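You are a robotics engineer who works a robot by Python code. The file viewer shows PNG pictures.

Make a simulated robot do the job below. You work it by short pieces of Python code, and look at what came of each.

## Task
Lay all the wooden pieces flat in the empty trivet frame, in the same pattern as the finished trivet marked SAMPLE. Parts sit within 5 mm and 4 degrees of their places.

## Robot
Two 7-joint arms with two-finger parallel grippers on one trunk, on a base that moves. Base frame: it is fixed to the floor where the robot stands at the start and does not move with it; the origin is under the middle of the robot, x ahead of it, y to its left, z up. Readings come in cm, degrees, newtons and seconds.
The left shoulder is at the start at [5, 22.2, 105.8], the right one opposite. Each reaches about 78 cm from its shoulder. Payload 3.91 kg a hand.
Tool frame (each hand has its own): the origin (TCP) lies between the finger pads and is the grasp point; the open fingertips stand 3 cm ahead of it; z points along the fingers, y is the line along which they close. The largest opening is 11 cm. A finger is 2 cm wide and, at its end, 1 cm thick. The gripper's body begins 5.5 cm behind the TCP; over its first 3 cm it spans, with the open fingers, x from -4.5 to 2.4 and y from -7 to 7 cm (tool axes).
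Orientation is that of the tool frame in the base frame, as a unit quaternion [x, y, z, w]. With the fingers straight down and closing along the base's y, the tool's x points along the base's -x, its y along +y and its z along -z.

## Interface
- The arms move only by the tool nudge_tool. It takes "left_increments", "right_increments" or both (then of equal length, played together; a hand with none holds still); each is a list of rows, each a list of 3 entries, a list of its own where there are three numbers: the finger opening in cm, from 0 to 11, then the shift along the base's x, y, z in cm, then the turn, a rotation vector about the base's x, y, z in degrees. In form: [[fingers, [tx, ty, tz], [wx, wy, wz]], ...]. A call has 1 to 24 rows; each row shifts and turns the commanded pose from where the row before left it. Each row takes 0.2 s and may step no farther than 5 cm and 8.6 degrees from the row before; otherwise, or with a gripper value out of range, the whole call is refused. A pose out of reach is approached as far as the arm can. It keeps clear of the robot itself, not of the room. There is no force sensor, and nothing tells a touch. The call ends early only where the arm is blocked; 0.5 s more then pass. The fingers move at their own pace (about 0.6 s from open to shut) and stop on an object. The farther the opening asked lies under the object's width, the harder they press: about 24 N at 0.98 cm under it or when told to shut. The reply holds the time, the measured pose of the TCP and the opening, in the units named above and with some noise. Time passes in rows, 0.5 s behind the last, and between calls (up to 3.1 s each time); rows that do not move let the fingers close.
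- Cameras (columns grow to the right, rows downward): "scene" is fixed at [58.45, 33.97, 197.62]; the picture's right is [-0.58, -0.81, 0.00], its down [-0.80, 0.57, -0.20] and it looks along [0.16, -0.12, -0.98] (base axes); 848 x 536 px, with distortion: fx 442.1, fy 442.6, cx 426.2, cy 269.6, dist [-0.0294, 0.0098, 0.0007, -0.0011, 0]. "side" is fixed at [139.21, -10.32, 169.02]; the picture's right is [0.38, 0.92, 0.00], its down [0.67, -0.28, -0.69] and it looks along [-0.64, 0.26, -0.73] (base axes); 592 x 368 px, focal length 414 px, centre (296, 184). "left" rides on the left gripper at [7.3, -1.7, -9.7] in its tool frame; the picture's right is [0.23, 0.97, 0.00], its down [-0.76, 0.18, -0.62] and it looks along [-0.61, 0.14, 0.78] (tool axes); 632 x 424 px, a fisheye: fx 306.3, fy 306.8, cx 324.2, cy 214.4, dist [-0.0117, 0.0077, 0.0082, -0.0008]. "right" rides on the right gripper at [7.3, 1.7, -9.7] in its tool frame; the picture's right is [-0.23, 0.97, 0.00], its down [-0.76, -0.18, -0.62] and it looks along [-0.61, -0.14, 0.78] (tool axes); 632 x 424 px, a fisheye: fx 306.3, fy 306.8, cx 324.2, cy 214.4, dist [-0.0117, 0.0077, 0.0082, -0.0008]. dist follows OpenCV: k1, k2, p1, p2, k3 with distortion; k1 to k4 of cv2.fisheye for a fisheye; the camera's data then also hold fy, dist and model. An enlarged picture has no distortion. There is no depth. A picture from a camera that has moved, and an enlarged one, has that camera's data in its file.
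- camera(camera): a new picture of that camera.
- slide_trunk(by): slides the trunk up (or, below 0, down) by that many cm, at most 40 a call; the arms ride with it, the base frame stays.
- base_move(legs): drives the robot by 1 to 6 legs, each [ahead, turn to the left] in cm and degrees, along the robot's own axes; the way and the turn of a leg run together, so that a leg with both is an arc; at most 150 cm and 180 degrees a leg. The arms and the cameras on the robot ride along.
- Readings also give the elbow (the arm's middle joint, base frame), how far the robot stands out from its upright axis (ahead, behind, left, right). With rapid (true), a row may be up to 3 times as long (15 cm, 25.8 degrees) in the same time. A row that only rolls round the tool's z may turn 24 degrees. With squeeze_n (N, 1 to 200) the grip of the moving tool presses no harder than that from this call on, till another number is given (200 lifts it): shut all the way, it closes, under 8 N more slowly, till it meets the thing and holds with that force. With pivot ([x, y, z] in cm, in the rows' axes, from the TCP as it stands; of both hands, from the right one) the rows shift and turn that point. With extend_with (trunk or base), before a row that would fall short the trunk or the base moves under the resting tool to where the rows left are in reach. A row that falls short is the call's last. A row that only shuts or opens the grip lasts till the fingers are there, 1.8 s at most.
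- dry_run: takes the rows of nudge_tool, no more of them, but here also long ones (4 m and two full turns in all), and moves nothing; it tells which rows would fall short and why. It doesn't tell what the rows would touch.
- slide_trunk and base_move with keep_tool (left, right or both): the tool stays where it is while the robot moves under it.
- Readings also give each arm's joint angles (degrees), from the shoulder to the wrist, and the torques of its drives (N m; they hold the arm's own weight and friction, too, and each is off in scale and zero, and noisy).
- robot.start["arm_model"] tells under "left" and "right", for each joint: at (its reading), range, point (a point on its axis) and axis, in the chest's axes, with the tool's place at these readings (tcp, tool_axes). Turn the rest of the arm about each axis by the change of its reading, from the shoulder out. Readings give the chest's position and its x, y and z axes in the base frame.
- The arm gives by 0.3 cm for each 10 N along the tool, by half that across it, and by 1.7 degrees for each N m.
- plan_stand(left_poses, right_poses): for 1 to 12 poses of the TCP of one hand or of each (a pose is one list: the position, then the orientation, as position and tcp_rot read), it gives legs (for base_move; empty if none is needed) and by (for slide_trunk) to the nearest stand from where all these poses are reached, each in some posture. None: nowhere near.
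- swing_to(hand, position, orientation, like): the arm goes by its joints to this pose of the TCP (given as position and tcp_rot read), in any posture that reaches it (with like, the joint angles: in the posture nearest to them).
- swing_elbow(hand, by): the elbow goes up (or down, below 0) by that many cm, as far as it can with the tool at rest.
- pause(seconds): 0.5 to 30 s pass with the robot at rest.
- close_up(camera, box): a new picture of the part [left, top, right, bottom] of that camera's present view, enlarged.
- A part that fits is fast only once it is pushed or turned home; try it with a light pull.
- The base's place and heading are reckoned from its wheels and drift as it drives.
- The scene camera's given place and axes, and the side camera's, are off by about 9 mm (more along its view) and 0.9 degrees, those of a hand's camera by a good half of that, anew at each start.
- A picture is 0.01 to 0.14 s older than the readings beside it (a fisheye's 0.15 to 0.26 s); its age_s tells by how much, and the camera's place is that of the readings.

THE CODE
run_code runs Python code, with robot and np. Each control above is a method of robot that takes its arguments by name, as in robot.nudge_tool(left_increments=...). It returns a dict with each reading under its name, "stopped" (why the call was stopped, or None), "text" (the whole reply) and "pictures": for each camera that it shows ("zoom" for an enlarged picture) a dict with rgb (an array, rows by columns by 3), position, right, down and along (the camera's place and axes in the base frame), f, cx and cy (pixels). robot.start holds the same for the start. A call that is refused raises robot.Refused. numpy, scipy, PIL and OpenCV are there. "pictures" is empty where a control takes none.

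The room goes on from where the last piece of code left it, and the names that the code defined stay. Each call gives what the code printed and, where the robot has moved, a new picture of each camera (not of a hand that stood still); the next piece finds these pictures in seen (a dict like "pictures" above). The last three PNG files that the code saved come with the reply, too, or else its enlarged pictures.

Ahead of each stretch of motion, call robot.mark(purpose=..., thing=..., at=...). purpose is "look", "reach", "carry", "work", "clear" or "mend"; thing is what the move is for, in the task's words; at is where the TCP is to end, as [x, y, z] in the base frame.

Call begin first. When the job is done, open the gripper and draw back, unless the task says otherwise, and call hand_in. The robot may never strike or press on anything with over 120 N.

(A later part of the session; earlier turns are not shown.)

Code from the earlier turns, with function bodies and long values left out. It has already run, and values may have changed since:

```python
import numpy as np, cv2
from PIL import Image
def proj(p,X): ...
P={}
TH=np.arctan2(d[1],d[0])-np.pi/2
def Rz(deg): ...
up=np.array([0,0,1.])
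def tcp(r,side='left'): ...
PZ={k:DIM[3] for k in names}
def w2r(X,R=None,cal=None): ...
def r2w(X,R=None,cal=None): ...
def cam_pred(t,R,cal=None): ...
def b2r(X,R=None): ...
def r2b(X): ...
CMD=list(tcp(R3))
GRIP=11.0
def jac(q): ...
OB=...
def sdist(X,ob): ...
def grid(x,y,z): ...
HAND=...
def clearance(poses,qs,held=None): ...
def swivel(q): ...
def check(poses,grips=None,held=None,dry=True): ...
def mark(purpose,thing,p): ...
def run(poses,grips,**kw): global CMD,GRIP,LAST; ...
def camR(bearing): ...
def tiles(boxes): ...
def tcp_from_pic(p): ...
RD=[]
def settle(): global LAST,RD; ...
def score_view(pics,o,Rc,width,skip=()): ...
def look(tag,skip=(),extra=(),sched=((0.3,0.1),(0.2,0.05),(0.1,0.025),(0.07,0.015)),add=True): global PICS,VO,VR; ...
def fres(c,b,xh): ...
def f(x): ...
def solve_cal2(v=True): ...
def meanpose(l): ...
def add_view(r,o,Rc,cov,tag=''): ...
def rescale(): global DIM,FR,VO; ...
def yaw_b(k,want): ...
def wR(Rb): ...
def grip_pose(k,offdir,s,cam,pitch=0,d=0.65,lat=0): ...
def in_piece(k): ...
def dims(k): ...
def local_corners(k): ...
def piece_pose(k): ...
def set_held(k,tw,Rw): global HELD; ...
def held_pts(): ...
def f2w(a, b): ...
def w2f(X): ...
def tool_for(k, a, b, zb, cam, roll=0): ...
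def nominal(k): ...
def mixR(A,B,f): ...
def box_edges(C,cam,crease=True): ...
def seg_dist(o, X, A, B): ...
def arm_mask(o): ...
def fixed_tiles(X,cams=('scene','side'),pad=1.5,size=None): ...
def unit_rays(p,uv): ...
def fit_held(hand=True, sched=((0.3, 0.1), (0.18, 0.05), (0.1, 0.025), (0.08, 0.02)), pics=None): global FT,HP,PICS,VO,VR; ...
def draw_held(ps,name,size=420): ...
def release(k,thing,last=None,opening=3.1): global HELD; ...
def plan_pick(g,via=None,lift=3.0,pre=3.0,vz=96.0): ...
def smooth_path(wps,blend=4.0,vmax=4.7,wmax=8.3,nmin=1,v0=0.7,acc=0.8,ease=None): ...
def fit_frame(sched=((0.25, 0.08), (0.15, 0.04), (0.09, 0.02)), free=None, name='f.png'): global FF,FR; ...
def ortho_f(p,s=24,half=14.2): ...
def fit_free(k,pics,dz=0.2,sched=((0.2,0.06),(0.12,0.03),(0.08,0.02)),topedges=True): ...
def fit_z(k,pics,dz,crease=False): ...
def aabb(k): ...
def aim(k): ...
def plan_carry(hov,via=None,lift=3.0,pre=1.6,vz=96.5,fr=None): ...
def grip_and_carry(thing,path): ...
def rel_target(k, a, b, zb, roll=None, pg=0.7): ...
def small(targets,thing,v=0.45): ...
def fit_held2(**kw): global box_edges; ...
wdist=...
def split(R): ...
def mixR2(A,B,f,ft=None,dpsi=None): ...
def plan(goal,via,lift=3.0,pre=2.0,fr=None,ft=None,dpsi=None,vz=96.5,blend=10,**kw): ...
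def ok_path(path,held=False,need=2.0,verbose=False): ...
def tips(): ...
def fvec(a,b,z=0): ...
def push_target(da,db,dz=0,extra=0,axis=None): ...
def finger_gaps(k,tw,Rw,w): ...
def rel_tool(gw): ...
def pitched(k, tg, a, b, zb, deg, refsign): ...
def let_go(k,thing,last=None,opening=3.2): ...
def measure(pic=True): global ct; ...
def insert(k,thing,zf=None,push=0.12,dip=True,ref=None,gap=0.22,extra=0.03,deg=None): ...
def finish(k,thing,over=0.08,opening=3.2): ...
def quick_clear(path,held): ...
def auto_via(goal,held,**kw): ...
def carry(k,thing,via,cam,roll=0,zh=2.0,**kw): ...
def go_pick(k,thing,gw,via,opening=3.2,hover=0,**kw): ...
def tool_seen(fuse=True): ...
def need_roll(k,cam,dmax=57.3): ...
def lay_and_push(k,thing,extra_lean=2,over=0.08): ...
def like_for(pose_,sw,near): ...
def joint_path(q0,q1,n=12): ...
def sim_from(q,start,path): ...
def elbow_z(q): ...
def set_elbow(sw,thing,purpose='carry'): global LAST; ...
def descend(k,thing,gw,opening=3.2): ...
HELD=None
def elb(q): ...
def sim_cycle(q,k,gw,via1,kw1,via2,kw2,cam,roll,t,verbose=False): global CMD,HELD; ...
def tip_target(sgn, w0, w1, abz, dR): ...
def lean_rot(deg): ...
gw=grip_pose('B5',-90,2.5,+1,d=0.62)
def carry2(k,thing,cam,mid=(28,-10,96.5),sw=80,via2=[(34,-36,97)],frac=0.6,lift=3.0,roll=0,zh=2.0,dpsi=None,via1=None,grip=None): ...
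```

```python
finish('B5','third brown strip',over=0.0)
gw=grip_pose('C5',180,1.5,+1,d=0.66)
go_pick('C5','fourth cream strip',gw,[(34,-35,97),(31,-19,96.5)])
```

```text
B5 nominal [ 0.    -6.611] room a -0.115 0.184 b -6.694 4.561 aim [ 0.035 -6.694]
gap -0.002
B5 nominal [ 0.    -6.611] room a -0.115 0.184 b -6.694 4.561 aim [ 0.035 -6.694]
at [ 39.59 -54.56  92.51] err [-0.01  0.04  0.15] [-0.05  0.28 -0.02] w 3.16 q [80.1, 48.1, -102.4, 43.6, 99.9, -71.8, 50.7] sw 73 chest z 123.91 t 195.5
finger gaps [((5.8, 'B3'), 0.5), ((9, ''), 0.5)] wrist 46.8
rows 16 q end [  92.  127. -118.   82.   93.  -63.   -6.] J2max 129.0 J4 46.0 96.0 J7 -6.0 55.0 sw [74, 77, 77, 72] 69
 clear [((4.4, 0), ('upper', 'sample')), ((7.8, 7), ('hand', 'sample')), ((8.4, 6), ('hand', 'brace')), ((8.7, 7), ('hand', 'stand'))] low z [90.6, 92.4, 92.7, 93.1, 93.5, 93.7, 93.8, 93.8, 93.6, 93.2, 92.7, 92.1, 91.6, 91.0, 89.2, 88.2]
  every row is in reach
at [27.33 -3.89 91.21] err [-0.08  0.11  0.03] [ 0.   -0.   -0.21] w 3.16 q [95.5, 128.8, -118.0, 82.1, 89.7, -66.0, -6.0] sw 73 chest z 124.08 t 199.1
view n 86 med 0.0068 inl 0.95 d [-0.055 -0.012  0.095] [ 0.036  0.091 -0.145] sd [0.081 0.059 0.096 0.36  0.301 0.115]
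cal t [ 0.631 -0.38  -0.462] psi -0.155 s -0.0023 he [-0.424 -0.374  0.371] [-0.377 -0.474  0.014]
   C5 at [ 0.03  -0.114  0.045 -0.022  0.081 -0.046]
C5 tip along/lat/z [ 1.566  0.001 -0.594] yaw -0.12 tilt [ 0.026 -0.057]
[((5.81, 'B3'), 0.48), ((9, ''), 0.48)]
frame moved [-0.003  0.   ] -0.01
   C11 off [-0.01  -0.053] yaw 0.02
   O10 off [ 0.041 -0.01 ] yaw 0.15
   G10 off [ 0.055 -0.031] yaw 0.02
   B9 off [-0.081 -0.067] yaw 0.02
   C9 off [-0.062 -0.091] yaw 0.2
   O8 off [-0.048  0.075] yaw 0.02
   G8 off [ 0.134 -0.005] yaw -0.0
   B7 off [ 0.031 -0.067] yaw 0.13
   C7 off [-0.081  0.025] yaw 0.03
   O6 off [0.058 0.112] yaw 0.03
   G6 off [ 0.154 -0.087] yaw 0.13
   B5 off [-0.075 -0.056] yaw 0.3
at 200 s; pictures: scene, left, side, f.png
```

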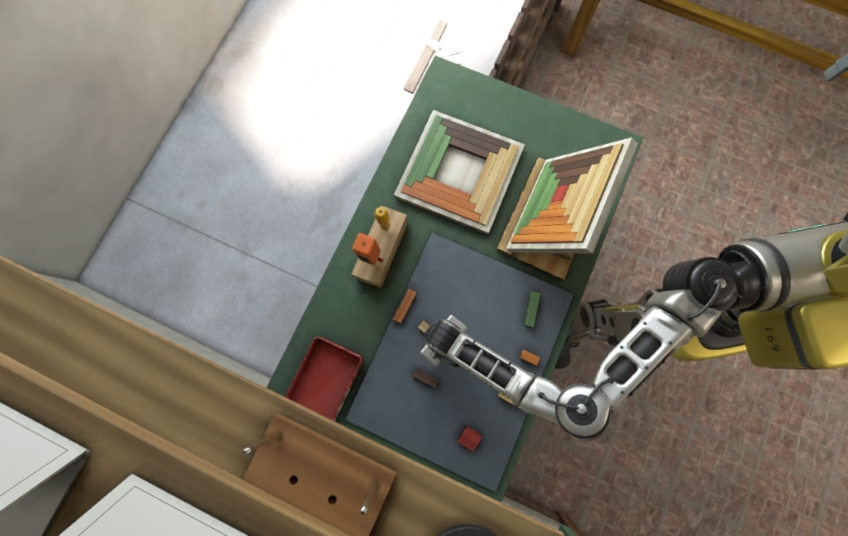

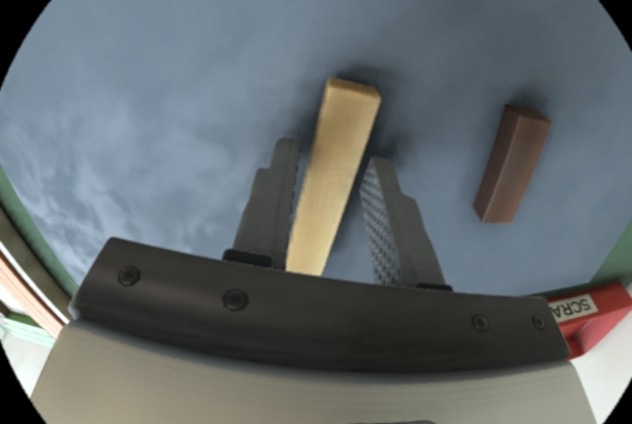

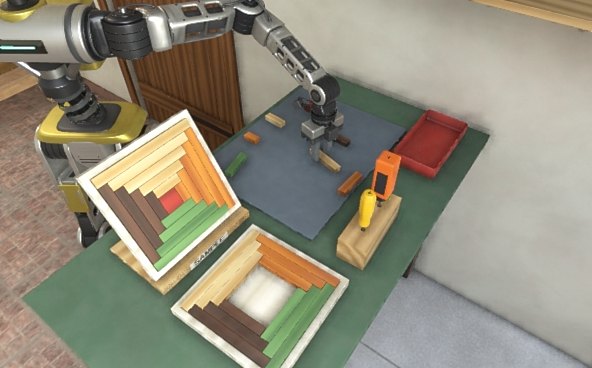

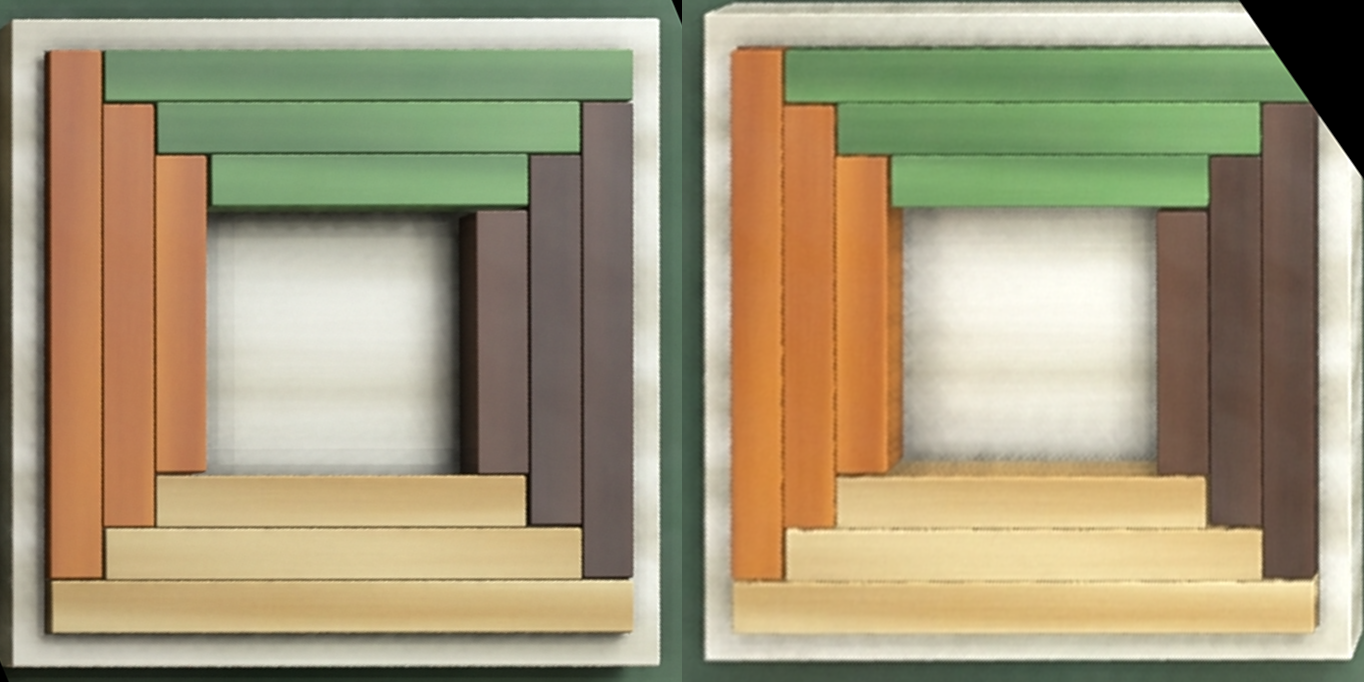

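```python
carry('C5','fourth cream strip',[(33,-27,96.5)],90)
```

```text
C5 nominal [-4.407  0.   ] room a -4.53 4.592 b -0.073 0.155 aim [-4.53   0.041]
held [-1.566  0.     3.131] wrist 50.8 50.9
rows 15 q end [  86.   66. -112.   67.   99.  -65.  -34.] J2max 129.0 J4 67.0 95.0 J7 -34.0 -5.0 sw [74, 78, 76, 71] 68
 clear [((6.7, 14), ('upper', 'sample')), ((7.9, 7), ('hand', 'stand')), ((8.0, 5), ('hand', 'orange')), ((8.6, 7), ('piece', 'stand'))] low z [88.6, 90.4, 90.8, 91.2, 91.6, 92.0, 92.2, 92.3, 92.1, 91.9, 91.7, 91.5, 90.9, 89.8, 88.1]
  every row is in reach
at [27.31 -3.93 91.26] err [-0.08  0.08  0.08] [ 0.42  0.29 -0.09] w 2.09 q [95.2, 128.6, -118.0, 82.4, 89.3, -66.1, -5.5] sw 73 chest z 124.08 t 200.2
at [ 37.7  -46.27  93.49] err [ 0.01  0.05 -0.22] [-0.09 -0.37 -0.21] w 2.09 q [85.8, 67.4, -108.4, 68.6, 96.7, -68.4, -33.5] sw 72 chest z 123.91 t 203.4
fixed (45, 0.017) hand (43, 0.009) static (226, 0.015) {'sis': 35, 'sie': 10, 'has': 31, 'hae': 12}
 cam d [0.017 0.042 0.049] [-0.011  0.009 -0.07 ]  in hand [-1.633 -0.011  3.216] d [-0.067 -0.011  0.086] rot [ 0.175 -0.876 -0.369]  sd [0.018 0.013 0.033]
 centre [-4.172  0.03   2.518] nominal [-4.407  0.   ] yaw 0.18 bottom z [1.678 1.903 1.908 1.684] a range -5.27 -3.07 b range -5.47 5.53
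at 204 s; pictures: scene, left, side, a.png, b.png
```

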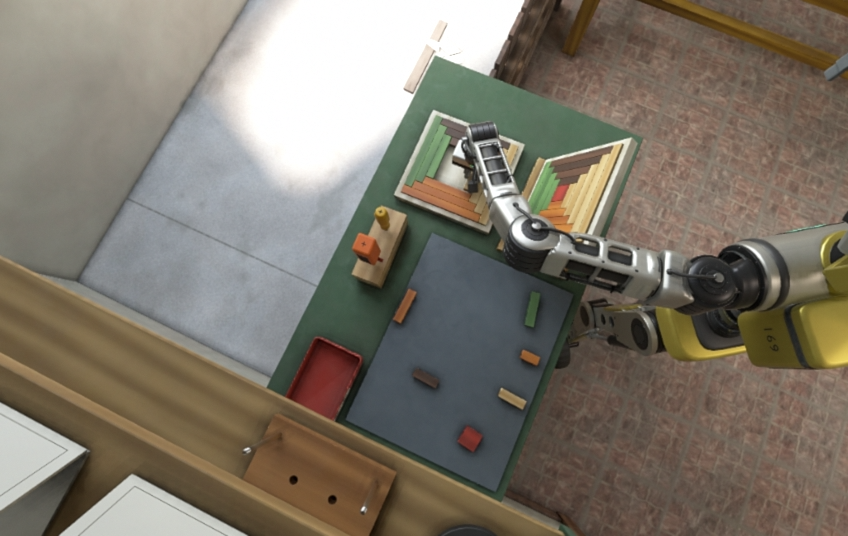

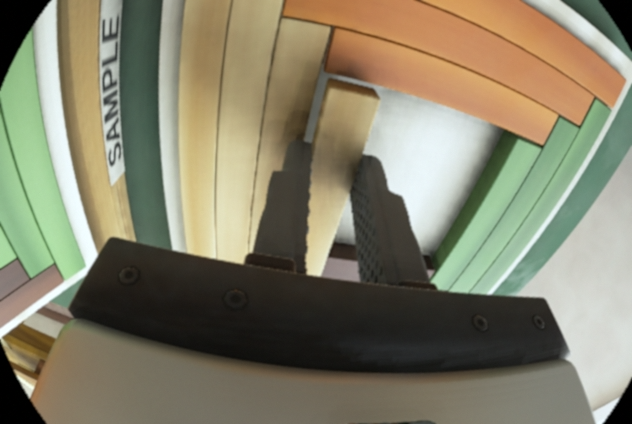

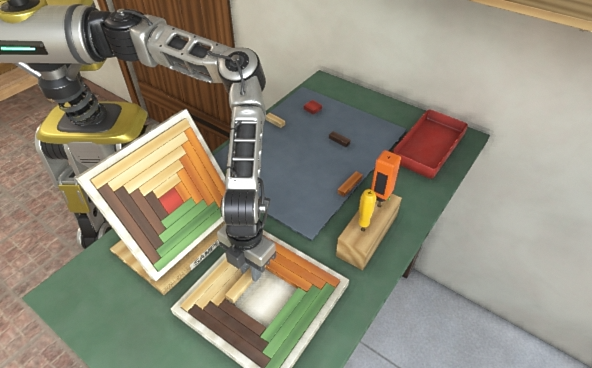

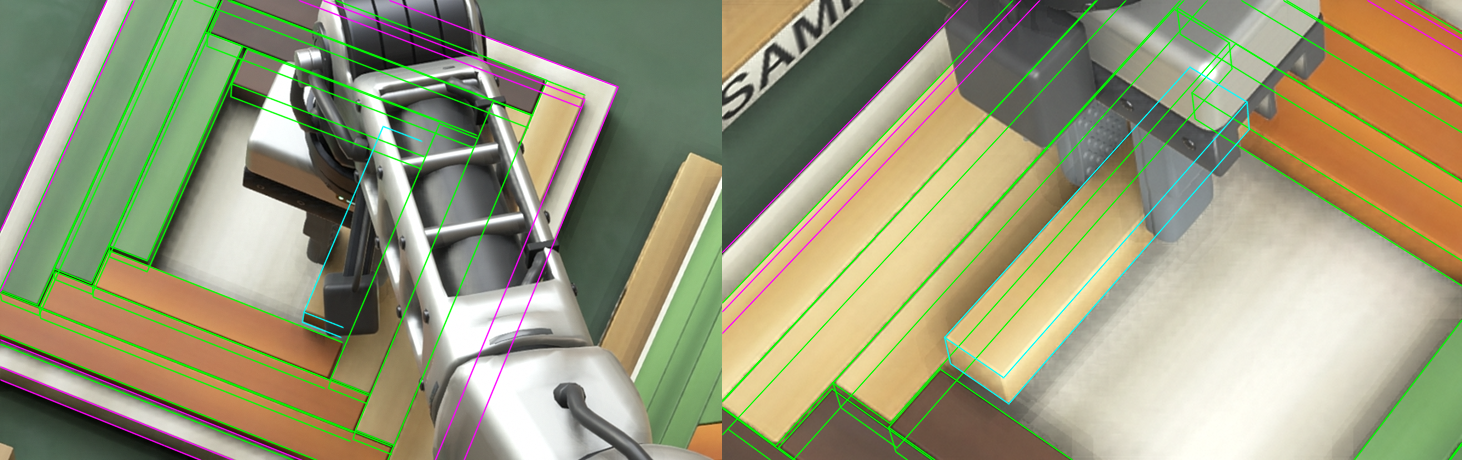

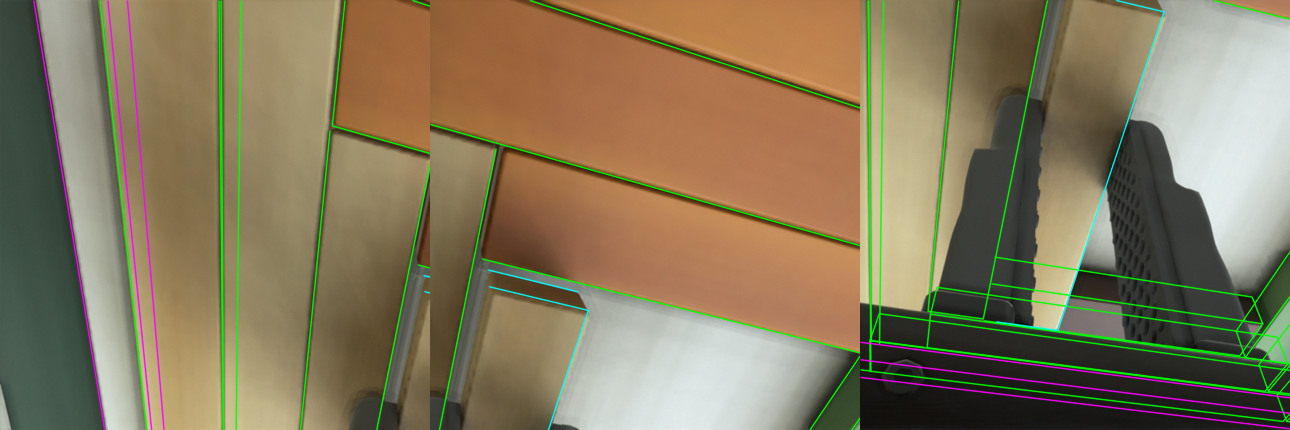

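```python
insert('C5','fourth cream strip',ref=-1,extra=0.03,push=0.04)
```

```text
C5 nominal [-4.407  0.   ] room a -4.53 4.592 b -0.073 0.155 aim [-4.53   0.041]
zf 0.68 ref -1
at [ 37.45 -46.44  92.69] err [0.16 0.07 0.07] [ 0.32 -0.36  0.17] w 2.09 q [84.6, 66.3, -108.3, 68.5, 95.8, -68.3, -32.0] sw 71 chest z 123.91 t 205.6
fixed (37, 0.018) hand (31, 0.015) static (187, 0.017) {'sis': 35, 'sie': 2, 'has': 31}
 cam d [-0.059  0.023 -0.023] [-0.063  0.181 -0.018]  in hand [-1.64  -0.013  3.248] d [-0.006 -0.001  0.032] rot [ 0.206 -0.854 -0.305]  sd [0.036 0.042 0.046]
 centre [-4.522 -0.015  1.542] nominal [-4.407  0.   ] yaw 0.28 bottom z [0.836 0.796 0.798 0.838] a range -5.63 -3.42 b range -5.51 5.48
at 206 s; pictures: scene, left, side, a.png, b.png
```

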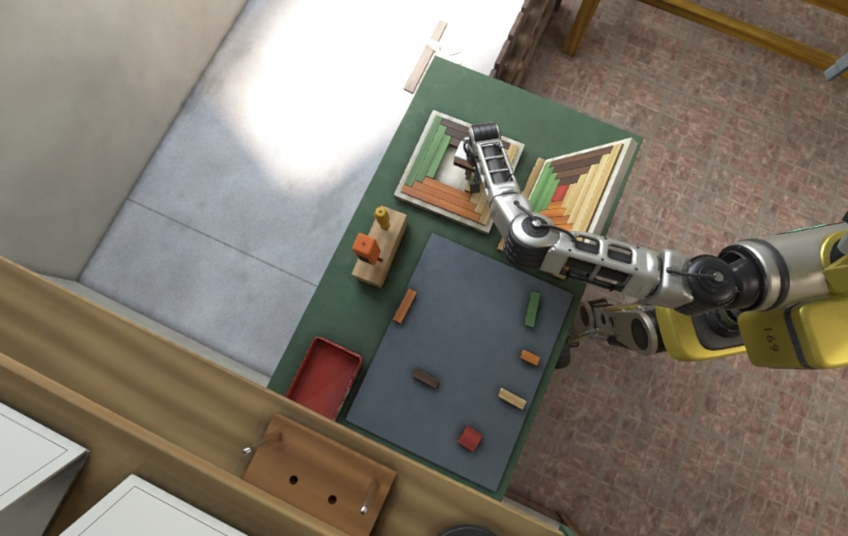

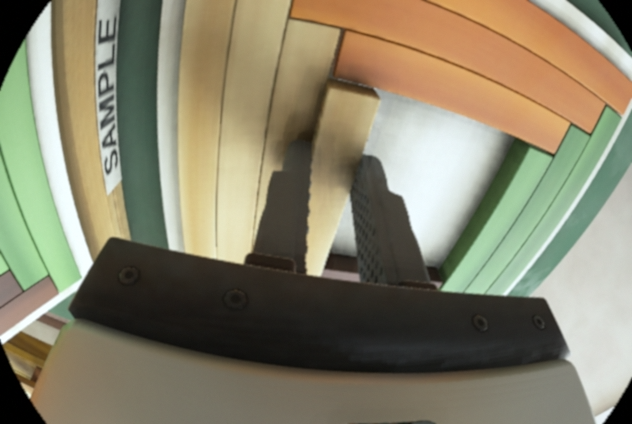

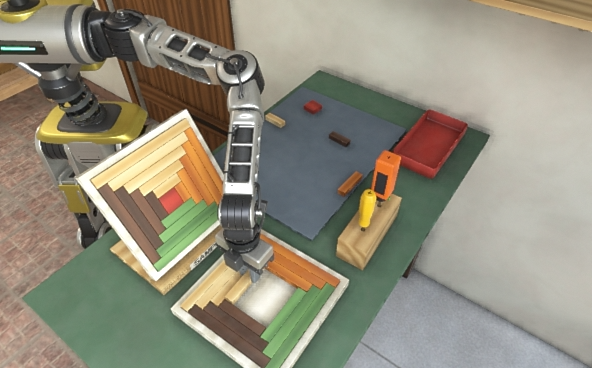

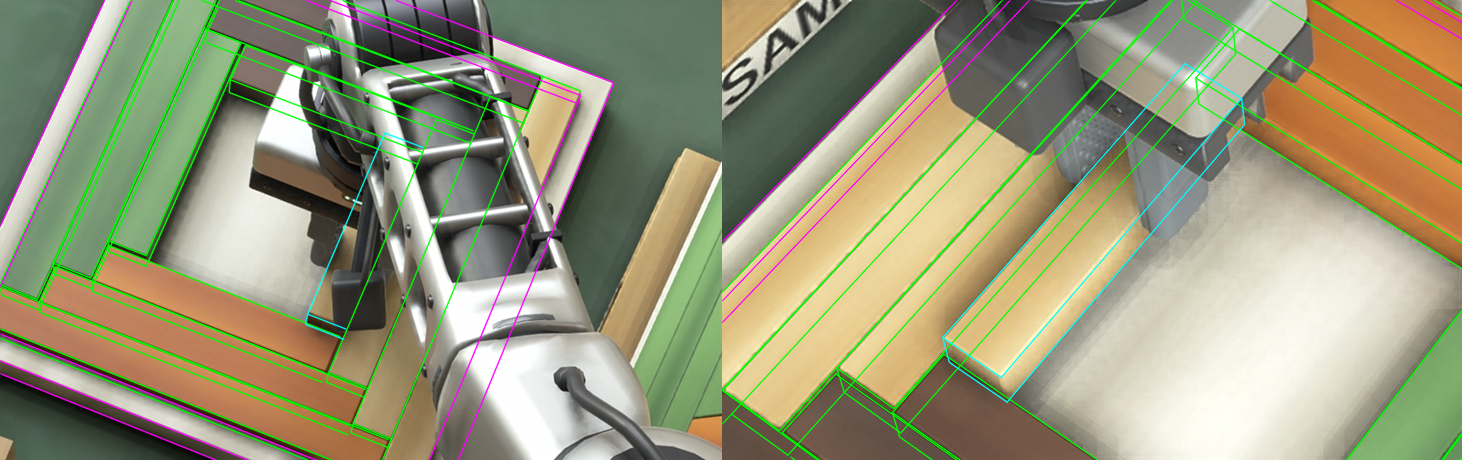

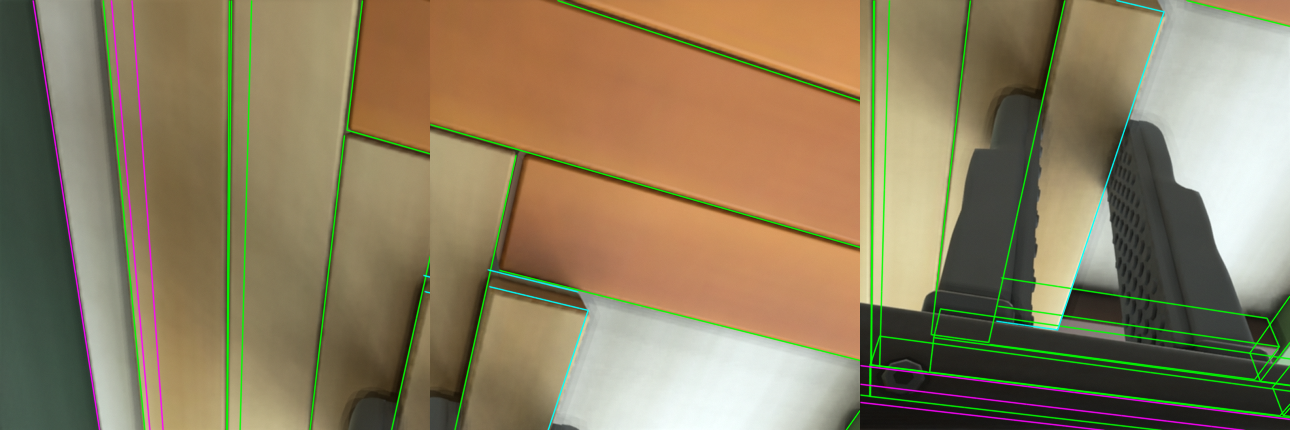

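```python
finish('C5','fourth cream strip',over=0.0)
k='O4'; print(k, r2b(w2r(np.r_[P[k][:2],PZ[k]])).round(2), round(yaw_b(k,90),1), PZ[k]); print(HAND.min(0),HAND.max(0))
for s,pitch in ((2.0,0),(3.1,0),(3.1,5)):
    gw=grip_pose(k,90,s,+1,pitch=pitch,d=0.66); g=w2r(*gw); print(s,pitch,wdist(g).round(1))
    path=plan(g,[(33.5,-28,96.5),(34.5,-9,96)],pre=[-0.3,0,2.8]); ok_path(path)
```

```text
C5 nominal [-4.407  0.   ] room a -4.53 4.592 b -0.073 0.155 aim [-4.53   0.041]
gap 0.008
C5 nominal [-4.407  0.   ] room a -4.53 4.592 b -0.073 0.155 aim [-4.53   0.041]
at [ 37.4  -46.43  92.66] err [0.11 0.06 0.04] [ 0.47 -0.31 -0.34] w 3.17 q [84.6, 66.3, -108.4, 68.5, 95.8, -68.3, -32.5] sw 71 chest z 123.91 t 206.7
O4 [[39.68 -8.28 88.83]] 87.8 88.83497881794175
[ -4.5  -7.  -14. ] [9.6 7.  3. ]
2.0 0 56.0
rows 14 q end [ 102.   97. -142.   43.  120.  -63.  -99.] J2max 115.0 J4 43.0 91.0 J7 -99.0 -32.0 sw [72, 77, 76, 59] 52
 clear [((1.6, 13), ('hand', 'orange')), ((4.0, 13), ('hand', 'block')), ((4.4, 13), ('wrist', 'orange')), ((5.2, 13), ('fore', 'orange'))] low z [90.9, 92.6, 92.8, 93.0, 93.2, 93.3, 93.3, 93.2, 93.1, 92.9, 92.0, 90.9, 89.2, 88.2]
  every row is in reach
3.1 0 56.5
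rows 14 q end [ 105.   96. -147.   39.  124.  -63. -102.] J2max 114.0 J4 39.0 91.0 J7 -102.0 -32.0 sw [72, 77, 76, 57] 50
 clear [((2.5, 13), ('hand', 'orange')), ((4.0, 13), ('hand', 'block')), ((4.9, 13), ('wrist', 'orange')), ((5.7, 13), ('fore', 'orange'))] low z [90.9, 92.7, 92.8, 93.1, 93.2, 93.3, 93.3, 93.2, 93.1, 92.8, 91.9, 91.0, 89.3, 88.2]
  every row is in reach
3.1 5 57.4
rows 14 q end [  94.   92. -147.   33.  151.  -64. -114.] J2max 115.0 J4 33.0 91.0 J7 -114.0 -32.0 sw [72, 77, 76, 56] 37
 clear [((3.2, 13), ('hand', 'orange')), ((4.0, 13), ('wrist', 'orange')), ((4.4, 13), ('hand', 'block')), ((6.0, 13), ('fore', 'orange'))] low z [90.9, 92.7, 92.8, 93.1, 93.2, 93.3, 93.3, 93.2, 93.1, 92.7, 91.8, 90.9, 89.2, 88.1]
  every row is in reach
at 207 s; pictures: scene, left, side
```

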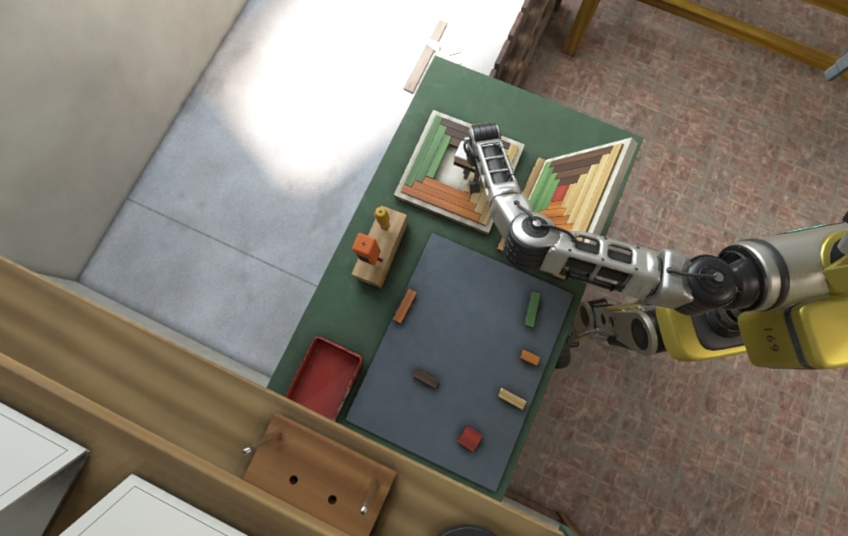

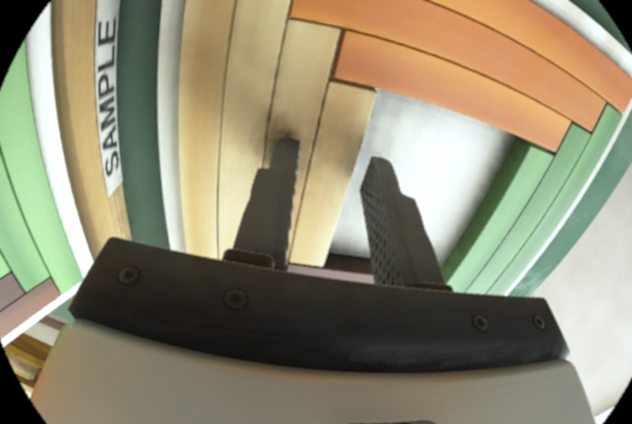

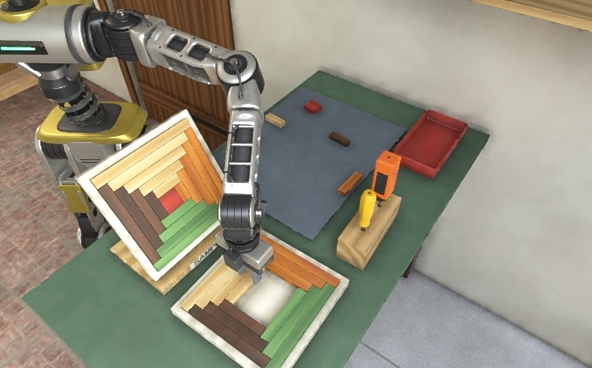

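```python
ims=[]
obx=[o for o in OB if o[0] in ('orange','yellow','block')]
def ob_corners(o):
    C=o[1]+o[3].apply(np.array([[x,y,z] for x in (-1,1) for y in (-1,1) for z in (-1,1)])*o[2]); return np.array([r2w(b2r(list(c))) for c in C])
import cv2
allc=np.concatenate([ob_corners(o) for o in obx])
for p in fixed_tiles(allc,pad=0.2):
    im=p['rgb'].copy()
    for o in obx:
        uv=proj(p,ob_corners(o))
        for i in range(8):
            for b in (1,2,4):
                if not i&b: cv2.line(im,tuple(int(x) for x in uv[i][:2]),tuple(int(x) for x in uv[i|b][:2]),(0,255,255),1)
    ims.append(np.array(Image.fromarray(im).resize((int(im.shape[1]*600/im.shape[0]),600))))
Image.fromarray(np.hstack(ims)).save('a.png')
```

```text
at 207 s; pictures: a.png
```

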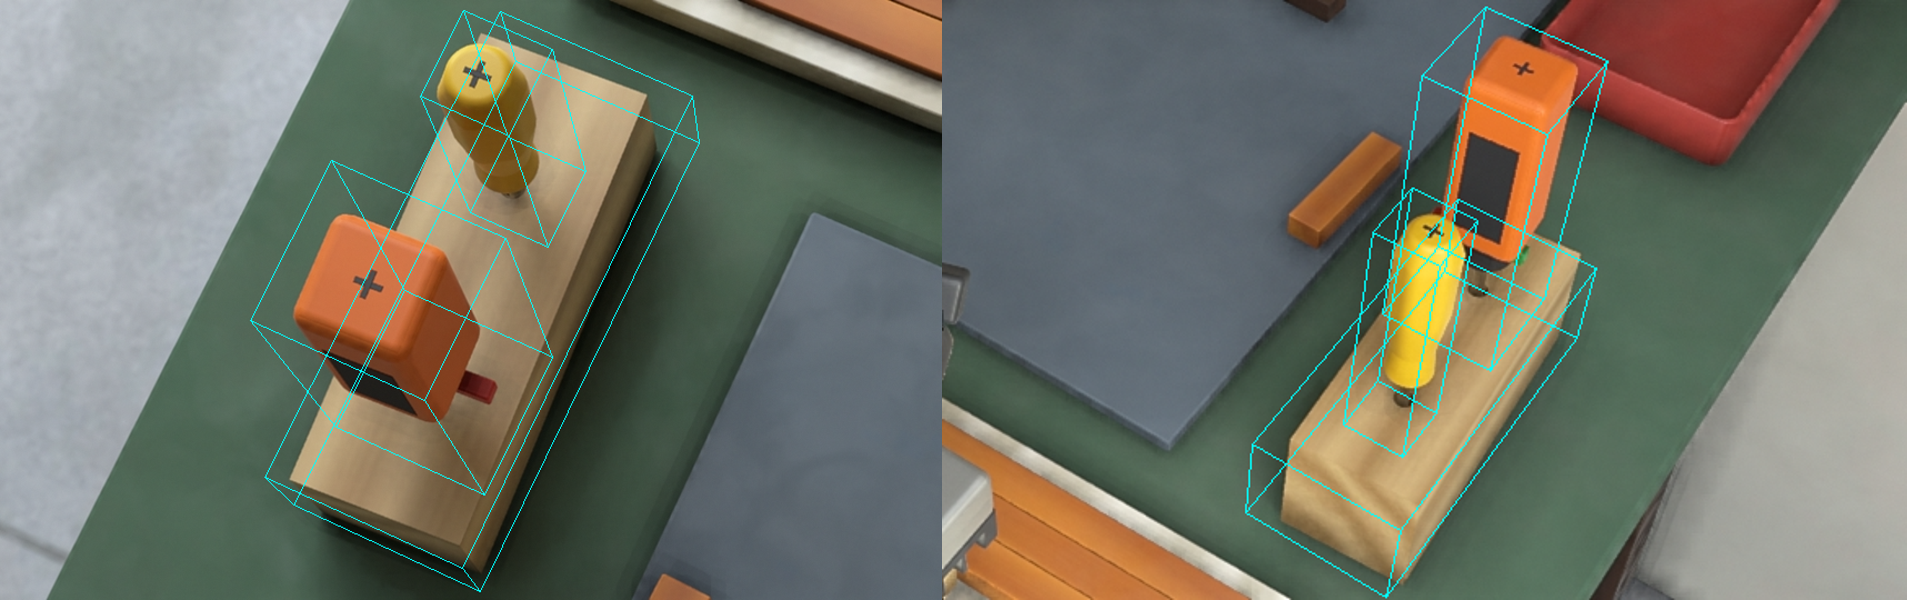

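```python
gw=grip_pose('O4',90,3.0,+1,d=0.68)
go_pick('O4','fourth orange strip',gw,[(33.5,-28,96.5),(35,-10,96)],pre=[-0.2,0,2.8])
```

```text
finger gaps [((9, ''), 0.5), ((9, ''), 0.5)] wrist 56.4
rows 14 q end [ 104.   96. -147.   40.  125.  -63. -102.] J2max 113.0 J4 40.0 91.0 J7 -102.0 -32.0 sw [72, 77, 76, 56] 49
 clear [((2.4, 13), ('hand', 'orange')), ((4.0, 13), ('hand', 'block')), ((5.0, 13), ('wrist', 'orange')), ((5.8, 13), ('fore', 'orange'))] low z [90.9, 92.6, 92.8, 93.0, 93.2, 93.3, 93.3, 93.2, 93.1, 92.7, 91.9, 90.9, 89.2, 88.1]
  every row is in reach
at [39.77 -5.36 91.37] err [ 0.02 -0.08  0.21] [-0.18 -0.29  0.06] w 3.17 q [106.0, 98.6, -142.2, 41.2, 117.8, -64.9, -100.2] sw 56 chest z 123.61 t 210.0
view n 45 med 0.0064 inl 0.98 d [ 0.284 -0.059 -0.939] [-1.144 -0.501 -0.08 ] sd [0.316 0.303 0.359 0.911 1.001 0.412]
cal t [ 0.629 -0.386 -0.456] psi -0.164 s -0.0024 he [-0.422 -0.375  0.369] [-0.379 -0.477  0.02 ]
   O4 at [ 0.346 -0.005 -1.103 -1.015 -0.175 -0.144]
O4 tip along/lat/z [ 2.573 -0.203 -0.876] yaw 0.01 tilt [-0.656 -0.097]
[((9, ''), 0.69), ((9, ''), 0.28)]
frame moved [ 0.    -0.001] -0.0
   C11 off [-0.01  -0.054] yaw 0.02
   O10 off [ 0.041 -0.009] yaw 0.15
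   G10 off [ 0.054 -0.03 ] yaw 0.02
   B9 off [ 0.012 -0.068] yaw 0.04
   C9 off [-0.078 -0.042] yaw 0.12
   O8 off [-0.049  0.076] yaw 0.02
   G8 off [ 0.122 -0.005] yaw -0.07
   B7 off [ 0.031 -0.067] yaw 0.13
   C7 off [-0.084  0.027] yaw 0.06
   O6 off [0.051 0.114] yaw 0.02
   G6 off [ 0.154 -0.085] yaw 0.12
   B5 off [-0.073 -0.06 ] yaw 0.16
   C5 off [-0.07 -0.05] yaw 0.36
at 210 s; pictures: scene, left, side, f.png
```

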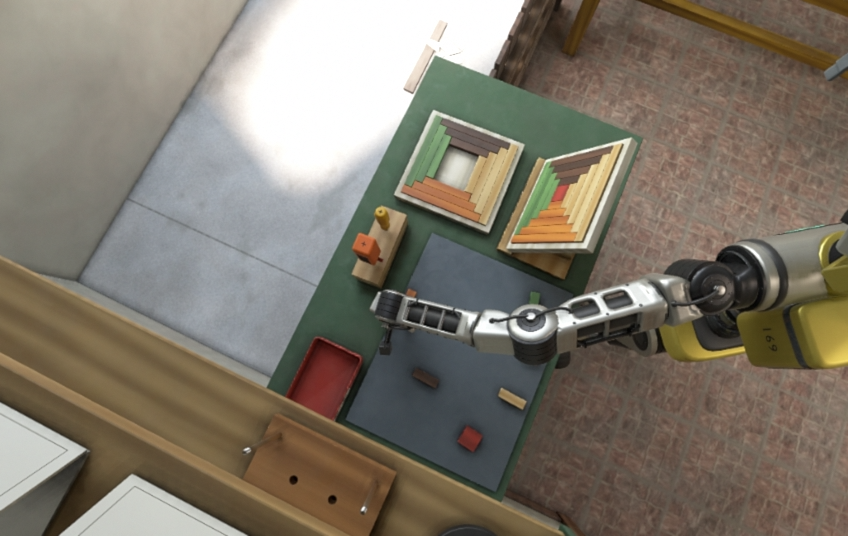

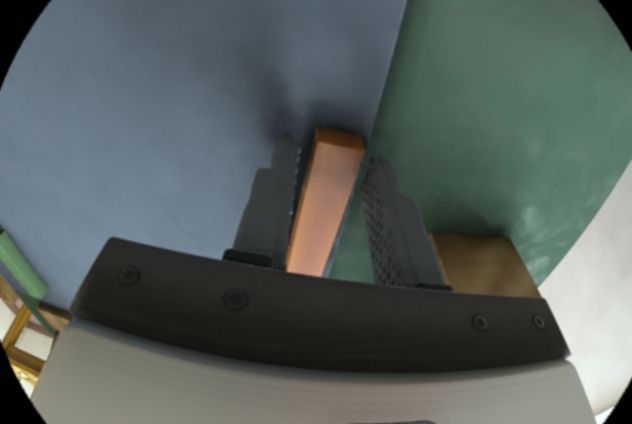

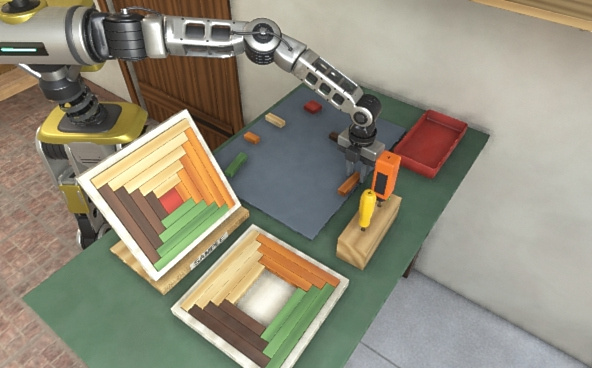

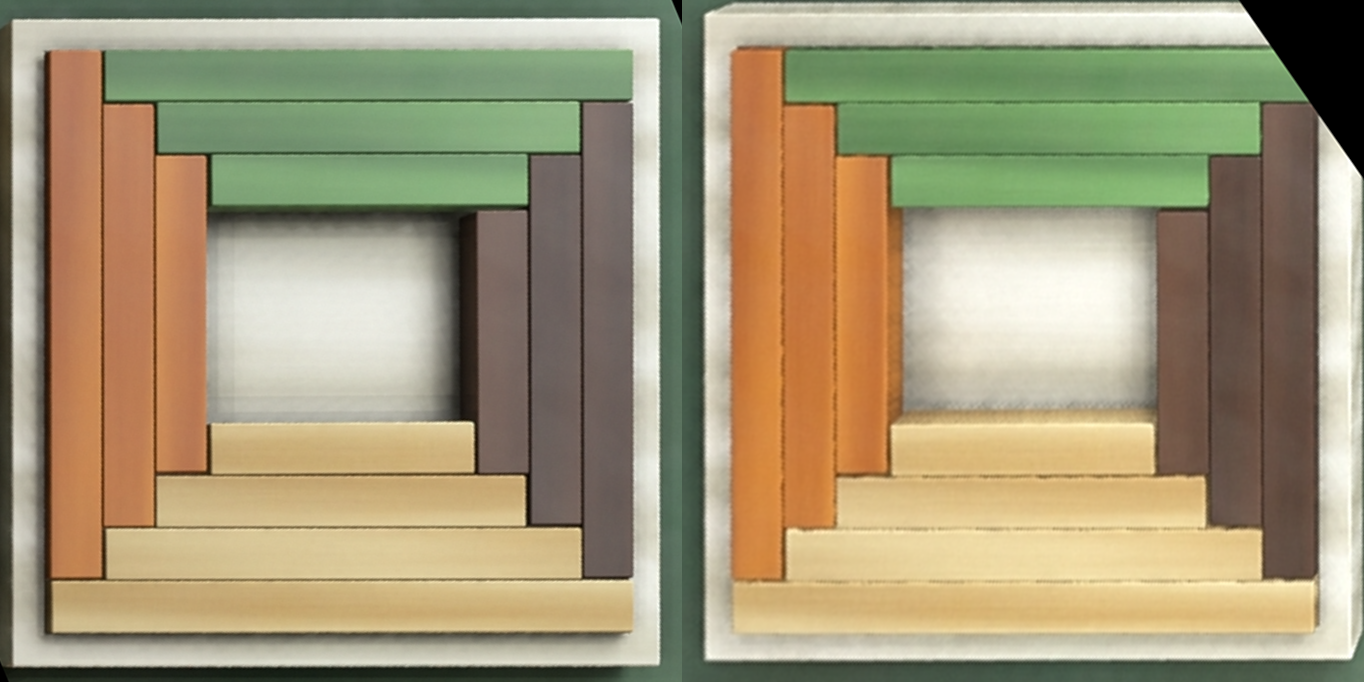

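```python
VO,VR=cam_pred(*meanpose([tcp(x) for x in RD])); in_piece('O4')
k='O4'; set_held(k,*tool_seen()); t,out,lo,hi=aim(k); hov=w2r(*tool_for(k,*(t-0.3*out),2.1,180,0)); fin=w2r(*tool_for(k,*t,0.3,180,0))
best=None
for via in ([(34,-10,96),(33.5,-29,96.5)],[(33,-11,96),(33.5,-30,96.5)]):
  for fr in (None,[0.0,0.15,0.7,1.0]):
    path=plan(hov,via,lift=[-0.4,0,2.8],pre=1.6,fr=fr); print(via,fr); ok_path(path+[fin],True)
```

```text
O4 tip along/lat/z [ 2.925  0.023 -0.478] yaw 0.07 tilt [-0.265 -0.227]
O4 nominal [1.102 4.407] room a 1.02 1.287 b -4.498 4.565 aim [1.154 4.565]
[(34, -10, 96), (33.5, -29, 96.5)] None
rows 17 q end [  84.   68. -110.   62.  100.  -67.   49.] J2max 115.0 J4 43.0 91.0 J7 -98.0 50.0 sw [61, 77, 78, 74, 69] 69
 clear [((2.5, 0), ('hand', 'orange')), ((5.1, 0), ('wrist', 'orange')), ((5.2, 0), ('hand', 'block')), ((6.1, 0), ('fore', 'orange'))] low z [88.4, 90.2, 91.0, 91.8, 92.1, 92.2, 92.3, 92.4, 92.3, 92.3, 92.1, 91.9, 91.8, 91.6, 91.0, 89.9, 88.1]
  every row is in reach
[(34, -10, 96), (33.5, -29, 96.5)] [0.0, 0.15, 0.7, 1.0]
rows 20 q end [  85.   68. -111.   62.  101.  -66.   49.] J2max 115.0 J4 43.0 91.0 J7 -98.0 50.0 sw [61, 78, 77, 73, 70] 68
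 clear [((2.5, 0), ('hand', 'orange')), ((5.1, 0), ('wrist', 'orange')), ((5.3, 0), ('hand', 'block')), ((6.1, 0), ('fore', 'orange'))] low z [88.4, 90.3, 91.2, 92.0, 92.2, 92.3, 92.3, 92.3, 92.2, 92.0, 91.9, 91.7, 91.6, 91.2, 90.8, 90.5, 90.2, 90.0, 89.9, 88.1]
  every row is in reach
[(33, -11, 96), (33.5, -30, 96.5)] None
rows 17 q end [  84.   68. -109.   62.  100.  -67.   49.] J2max 116.0 J4 43.0 92.0 J7 -98.0 50.0 sw [61, 77, 78, 74, 69] 69
 clear [((2.5, 0), ('hand', 'orange')), ((5.1, 0), ('wrist', 'orange')), ((5.2, 0), ('hand', 'block')), ((6.1, 0), ('fore', 'orange'))] low z [88.4, 90.2, 90.9, 91.6, 92.0, 92.2, 92.3, 92.3, 92.4, 92.3, 92.1, 91.9, 91.8, 91.6, 91.0, 89.9, 88.1]
  every row is in reach
[(33, -11, 96), (33.5, -30, 96.5)] [0.0, 0.15, 0.7, 1.0]
rows 20 q end [  85.   68. -111.   62.  101.  -66.   49.] J2max 116.0 J4 43.0 92.0 J7 -98.0 50.0 sw [61, 78, 77, 73, 71] 68
 clear [((2.5, 0), ('hand', 'orange')), ((5.1, 0), ('wrist', 'orange')), ((5.3, 0), ('hand', 'block')), ((6.1, 0), ('fore', 'orange'))] low z [88.4, 90.2, 91.1, 91.9, 92.1, 92.3, 92.3, 92.3, 92.2, 92.1, 91.9, 91.8, 91.6, 91.2, 90.8, 90.5, 90.2, 90.1, 89.9, 88.1]
  every row is in reach
at 210 s; pictures: scene, side
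```

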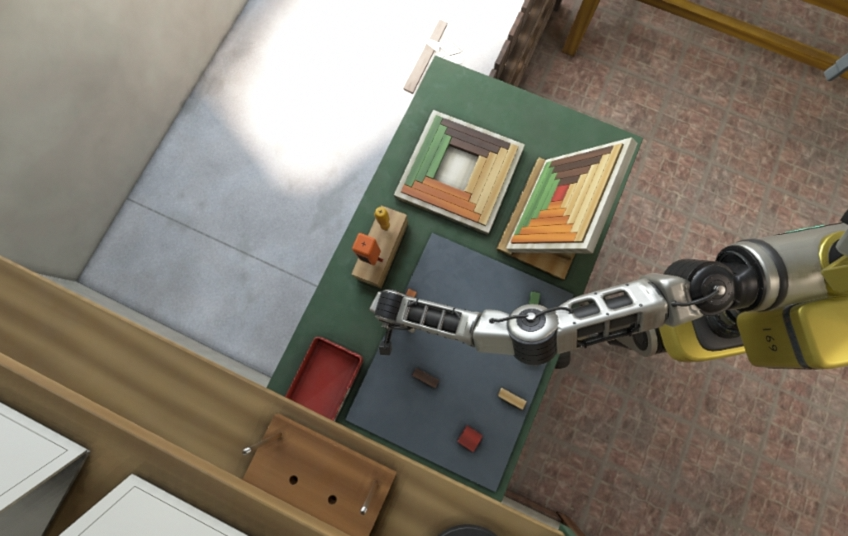

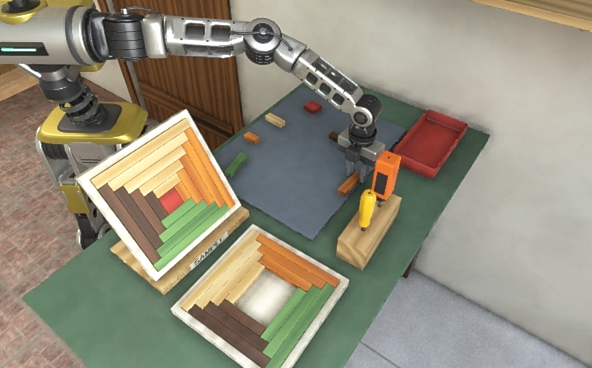

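```python
carry('O4','fourth orange strip',[(34,-10,96),(33.5,-29,96.5)],180,zh=2.1,lift=[-0.4,0,2.8])
```

```text
O4 nominal [1.102 4.407] room a 1.02 1.287 b -4.498 4.565 aim [1.154 4.565]
held [-2.923  0.     3.26 ] wrist 51.9 52.2
rows 17 q end [  84.   68. -110.   62.  100.  -67.   49.] J2max 115.0 J4 43.0 91.0 J7 -98.0 50.0 sw [61, 77, 78, 74, 69] 69
 clear [((2.5, 0), ('hand', 'orange')), ((5.1, 0), ('wrist', 'orange')), ((5.2, 0), ('hand', 'block')), ((6.1, 0), ('fore', 'orange'))] low z [88.4, 90.2, 91.0, 91.8, 92.1, 92.2, 92.3, 92.4, 92.3, 92.3, 92.1, 91.9, 91.8, 91.6, 91.0, 89.9, 88.1]
  every row is in reach
at [39.74 -5.33 91.35] err [-0.02 -0.07  0.2 ] [-0.08 -0.35  0.06] w 2.1 q [105.9, 98.7, -142.0, 41.3, 117.6, -64.9, -100.1] sw 56 chest z 123.61 t 211.0
at [ 40.1  -43.33  93.93] err [-0.06  0.24  0.  ] [ 0.    0.15 -0.26] w 2.1 q [85.0, 68.7, -107.1, 63.3, 98.4, -69.8, 49.6] sw 72 chest z 123.79 t 214.6
fixed (68, 0.012) hand (44, 0.005) static (175, 0.006) {'scs': 12, 'sce': 10, 'sis': 36, 'sie': 10, 'has': 12, 'hae': 32}
 cam d [-0.019 -0.105  0.04 ] [-0.182 -0.012 -0.027]  in hand [-3.01  -0.018  3.251] d [-0.086 -0.018 -0.01 ] rot [-0.162  0.08  -0.109]  sd [0.01  0.013 0.023]
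 centre [1.191 4.34  2.889] nominal [1.102 4.407] yaw -0.23 bottom z [2.185 2.14  2.143 2.188] a range -3.2 5.58 b range 3.24 5.44
at 215 s; pictures: scene, left, side, a.png, b.png
```

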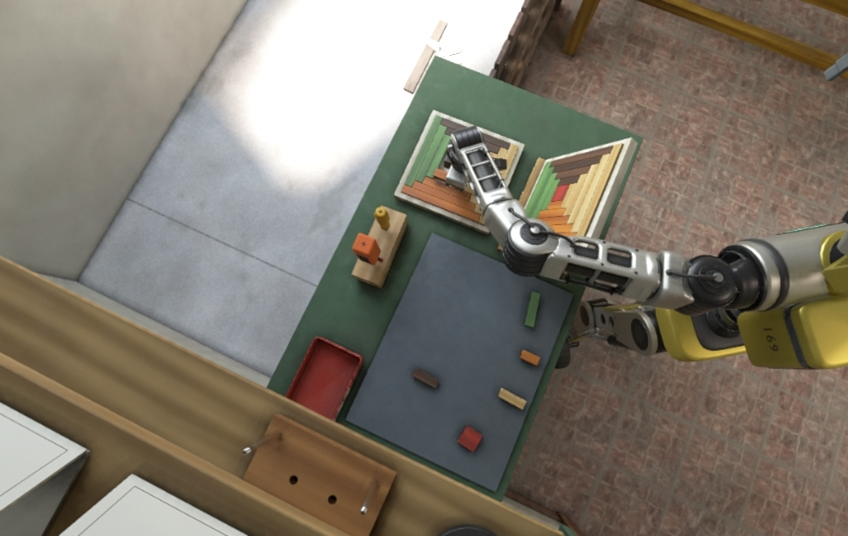

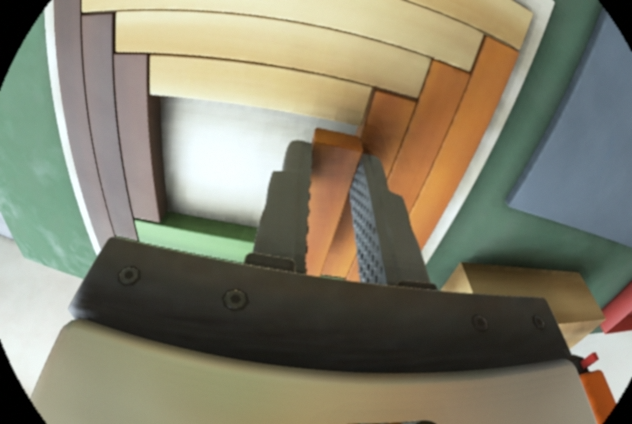

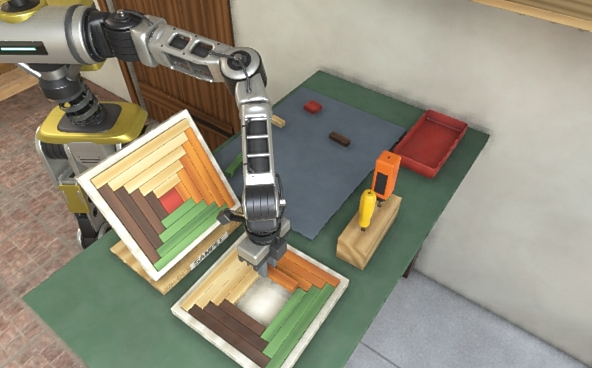

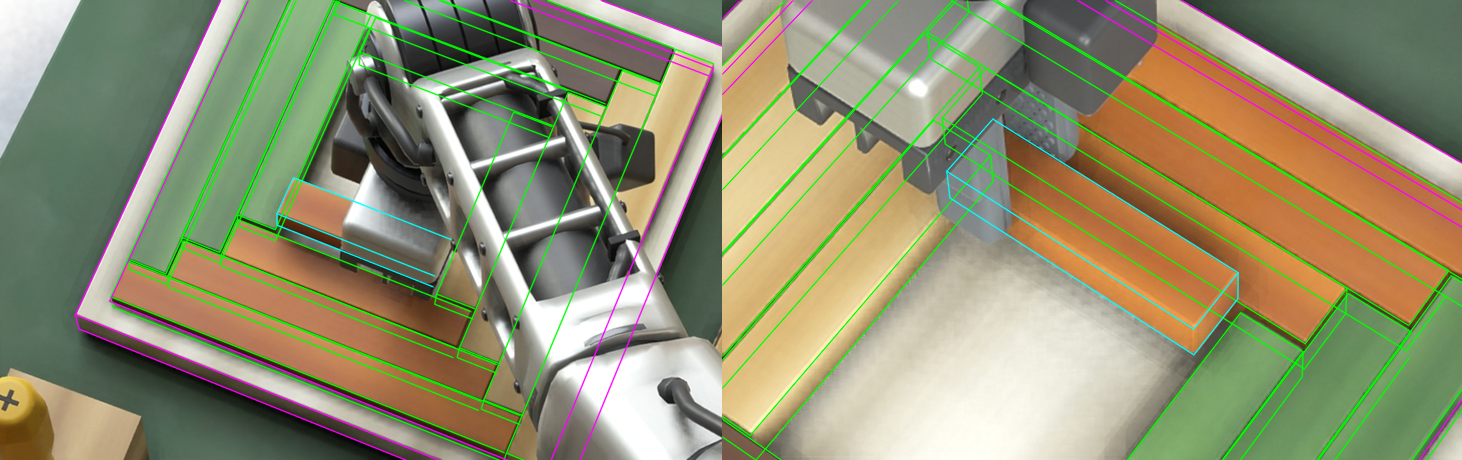

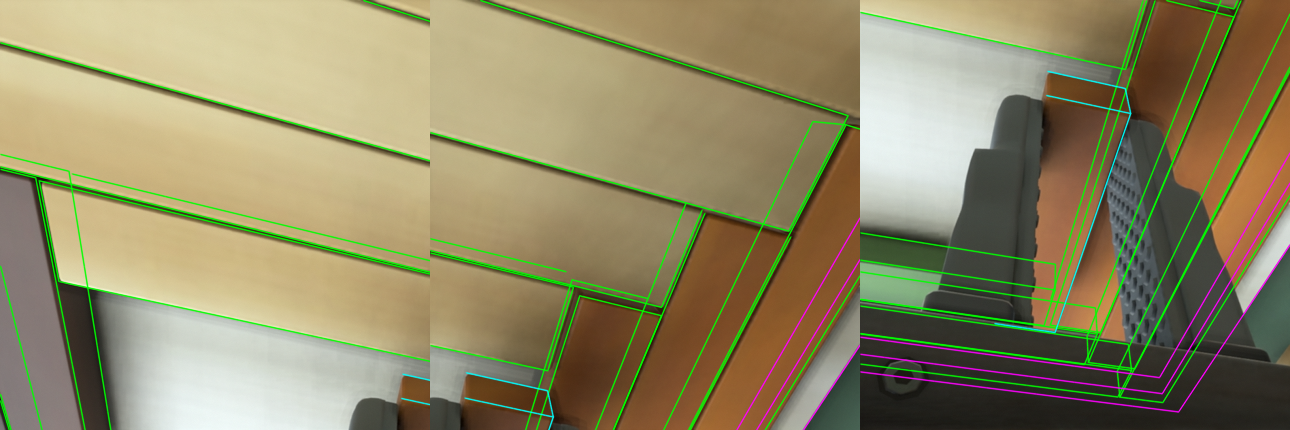

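```python
insert('O4','fourth orange strip',ref=-1,extra=0.04,push=0.04)
```

```text
O4 nominal [1.102 4.407] room a 1.02 1.287 b -4.498 4.565 aim [1.154 4.565]
zf 0.64 ref -1
at [ 39.92 -43.39  92.4 ] err [ 0.07 -0.04  0.01] [ 0.52  0.17 -0.13] w 2.1 q [82.9, 68.0, -107.0, 62.8, 98.0, -67.8, 50.1] sw 70 chest z 123.79 t 216.6
fixed (55, 0.012) hand (15, 0.027) static (159, 0.009) {'scs': 8, 'sce': 8, 'sis': 37, 'sie': 2, 'has': 12, 'hae': 3}
 cam d [-0.048  0.043  0.092] [-0.047  0.006 -0.123]  in hand [-3.015 -0.01   3.289] d [-0.005  0.008  0.038] rot [-0.269  0.151 -0.133]  sd [0.015 0.017 0.035]
 centre [1.119 4.502 1.395] nominal [1.102 4.407] yaw 0.12 bottom z [0.641 0.67  0.698 0.67 ] a range -3.27 5.51 b range 3.4 5.6
at 217 s; pictures: scene, left, side, a.png, b.png
```

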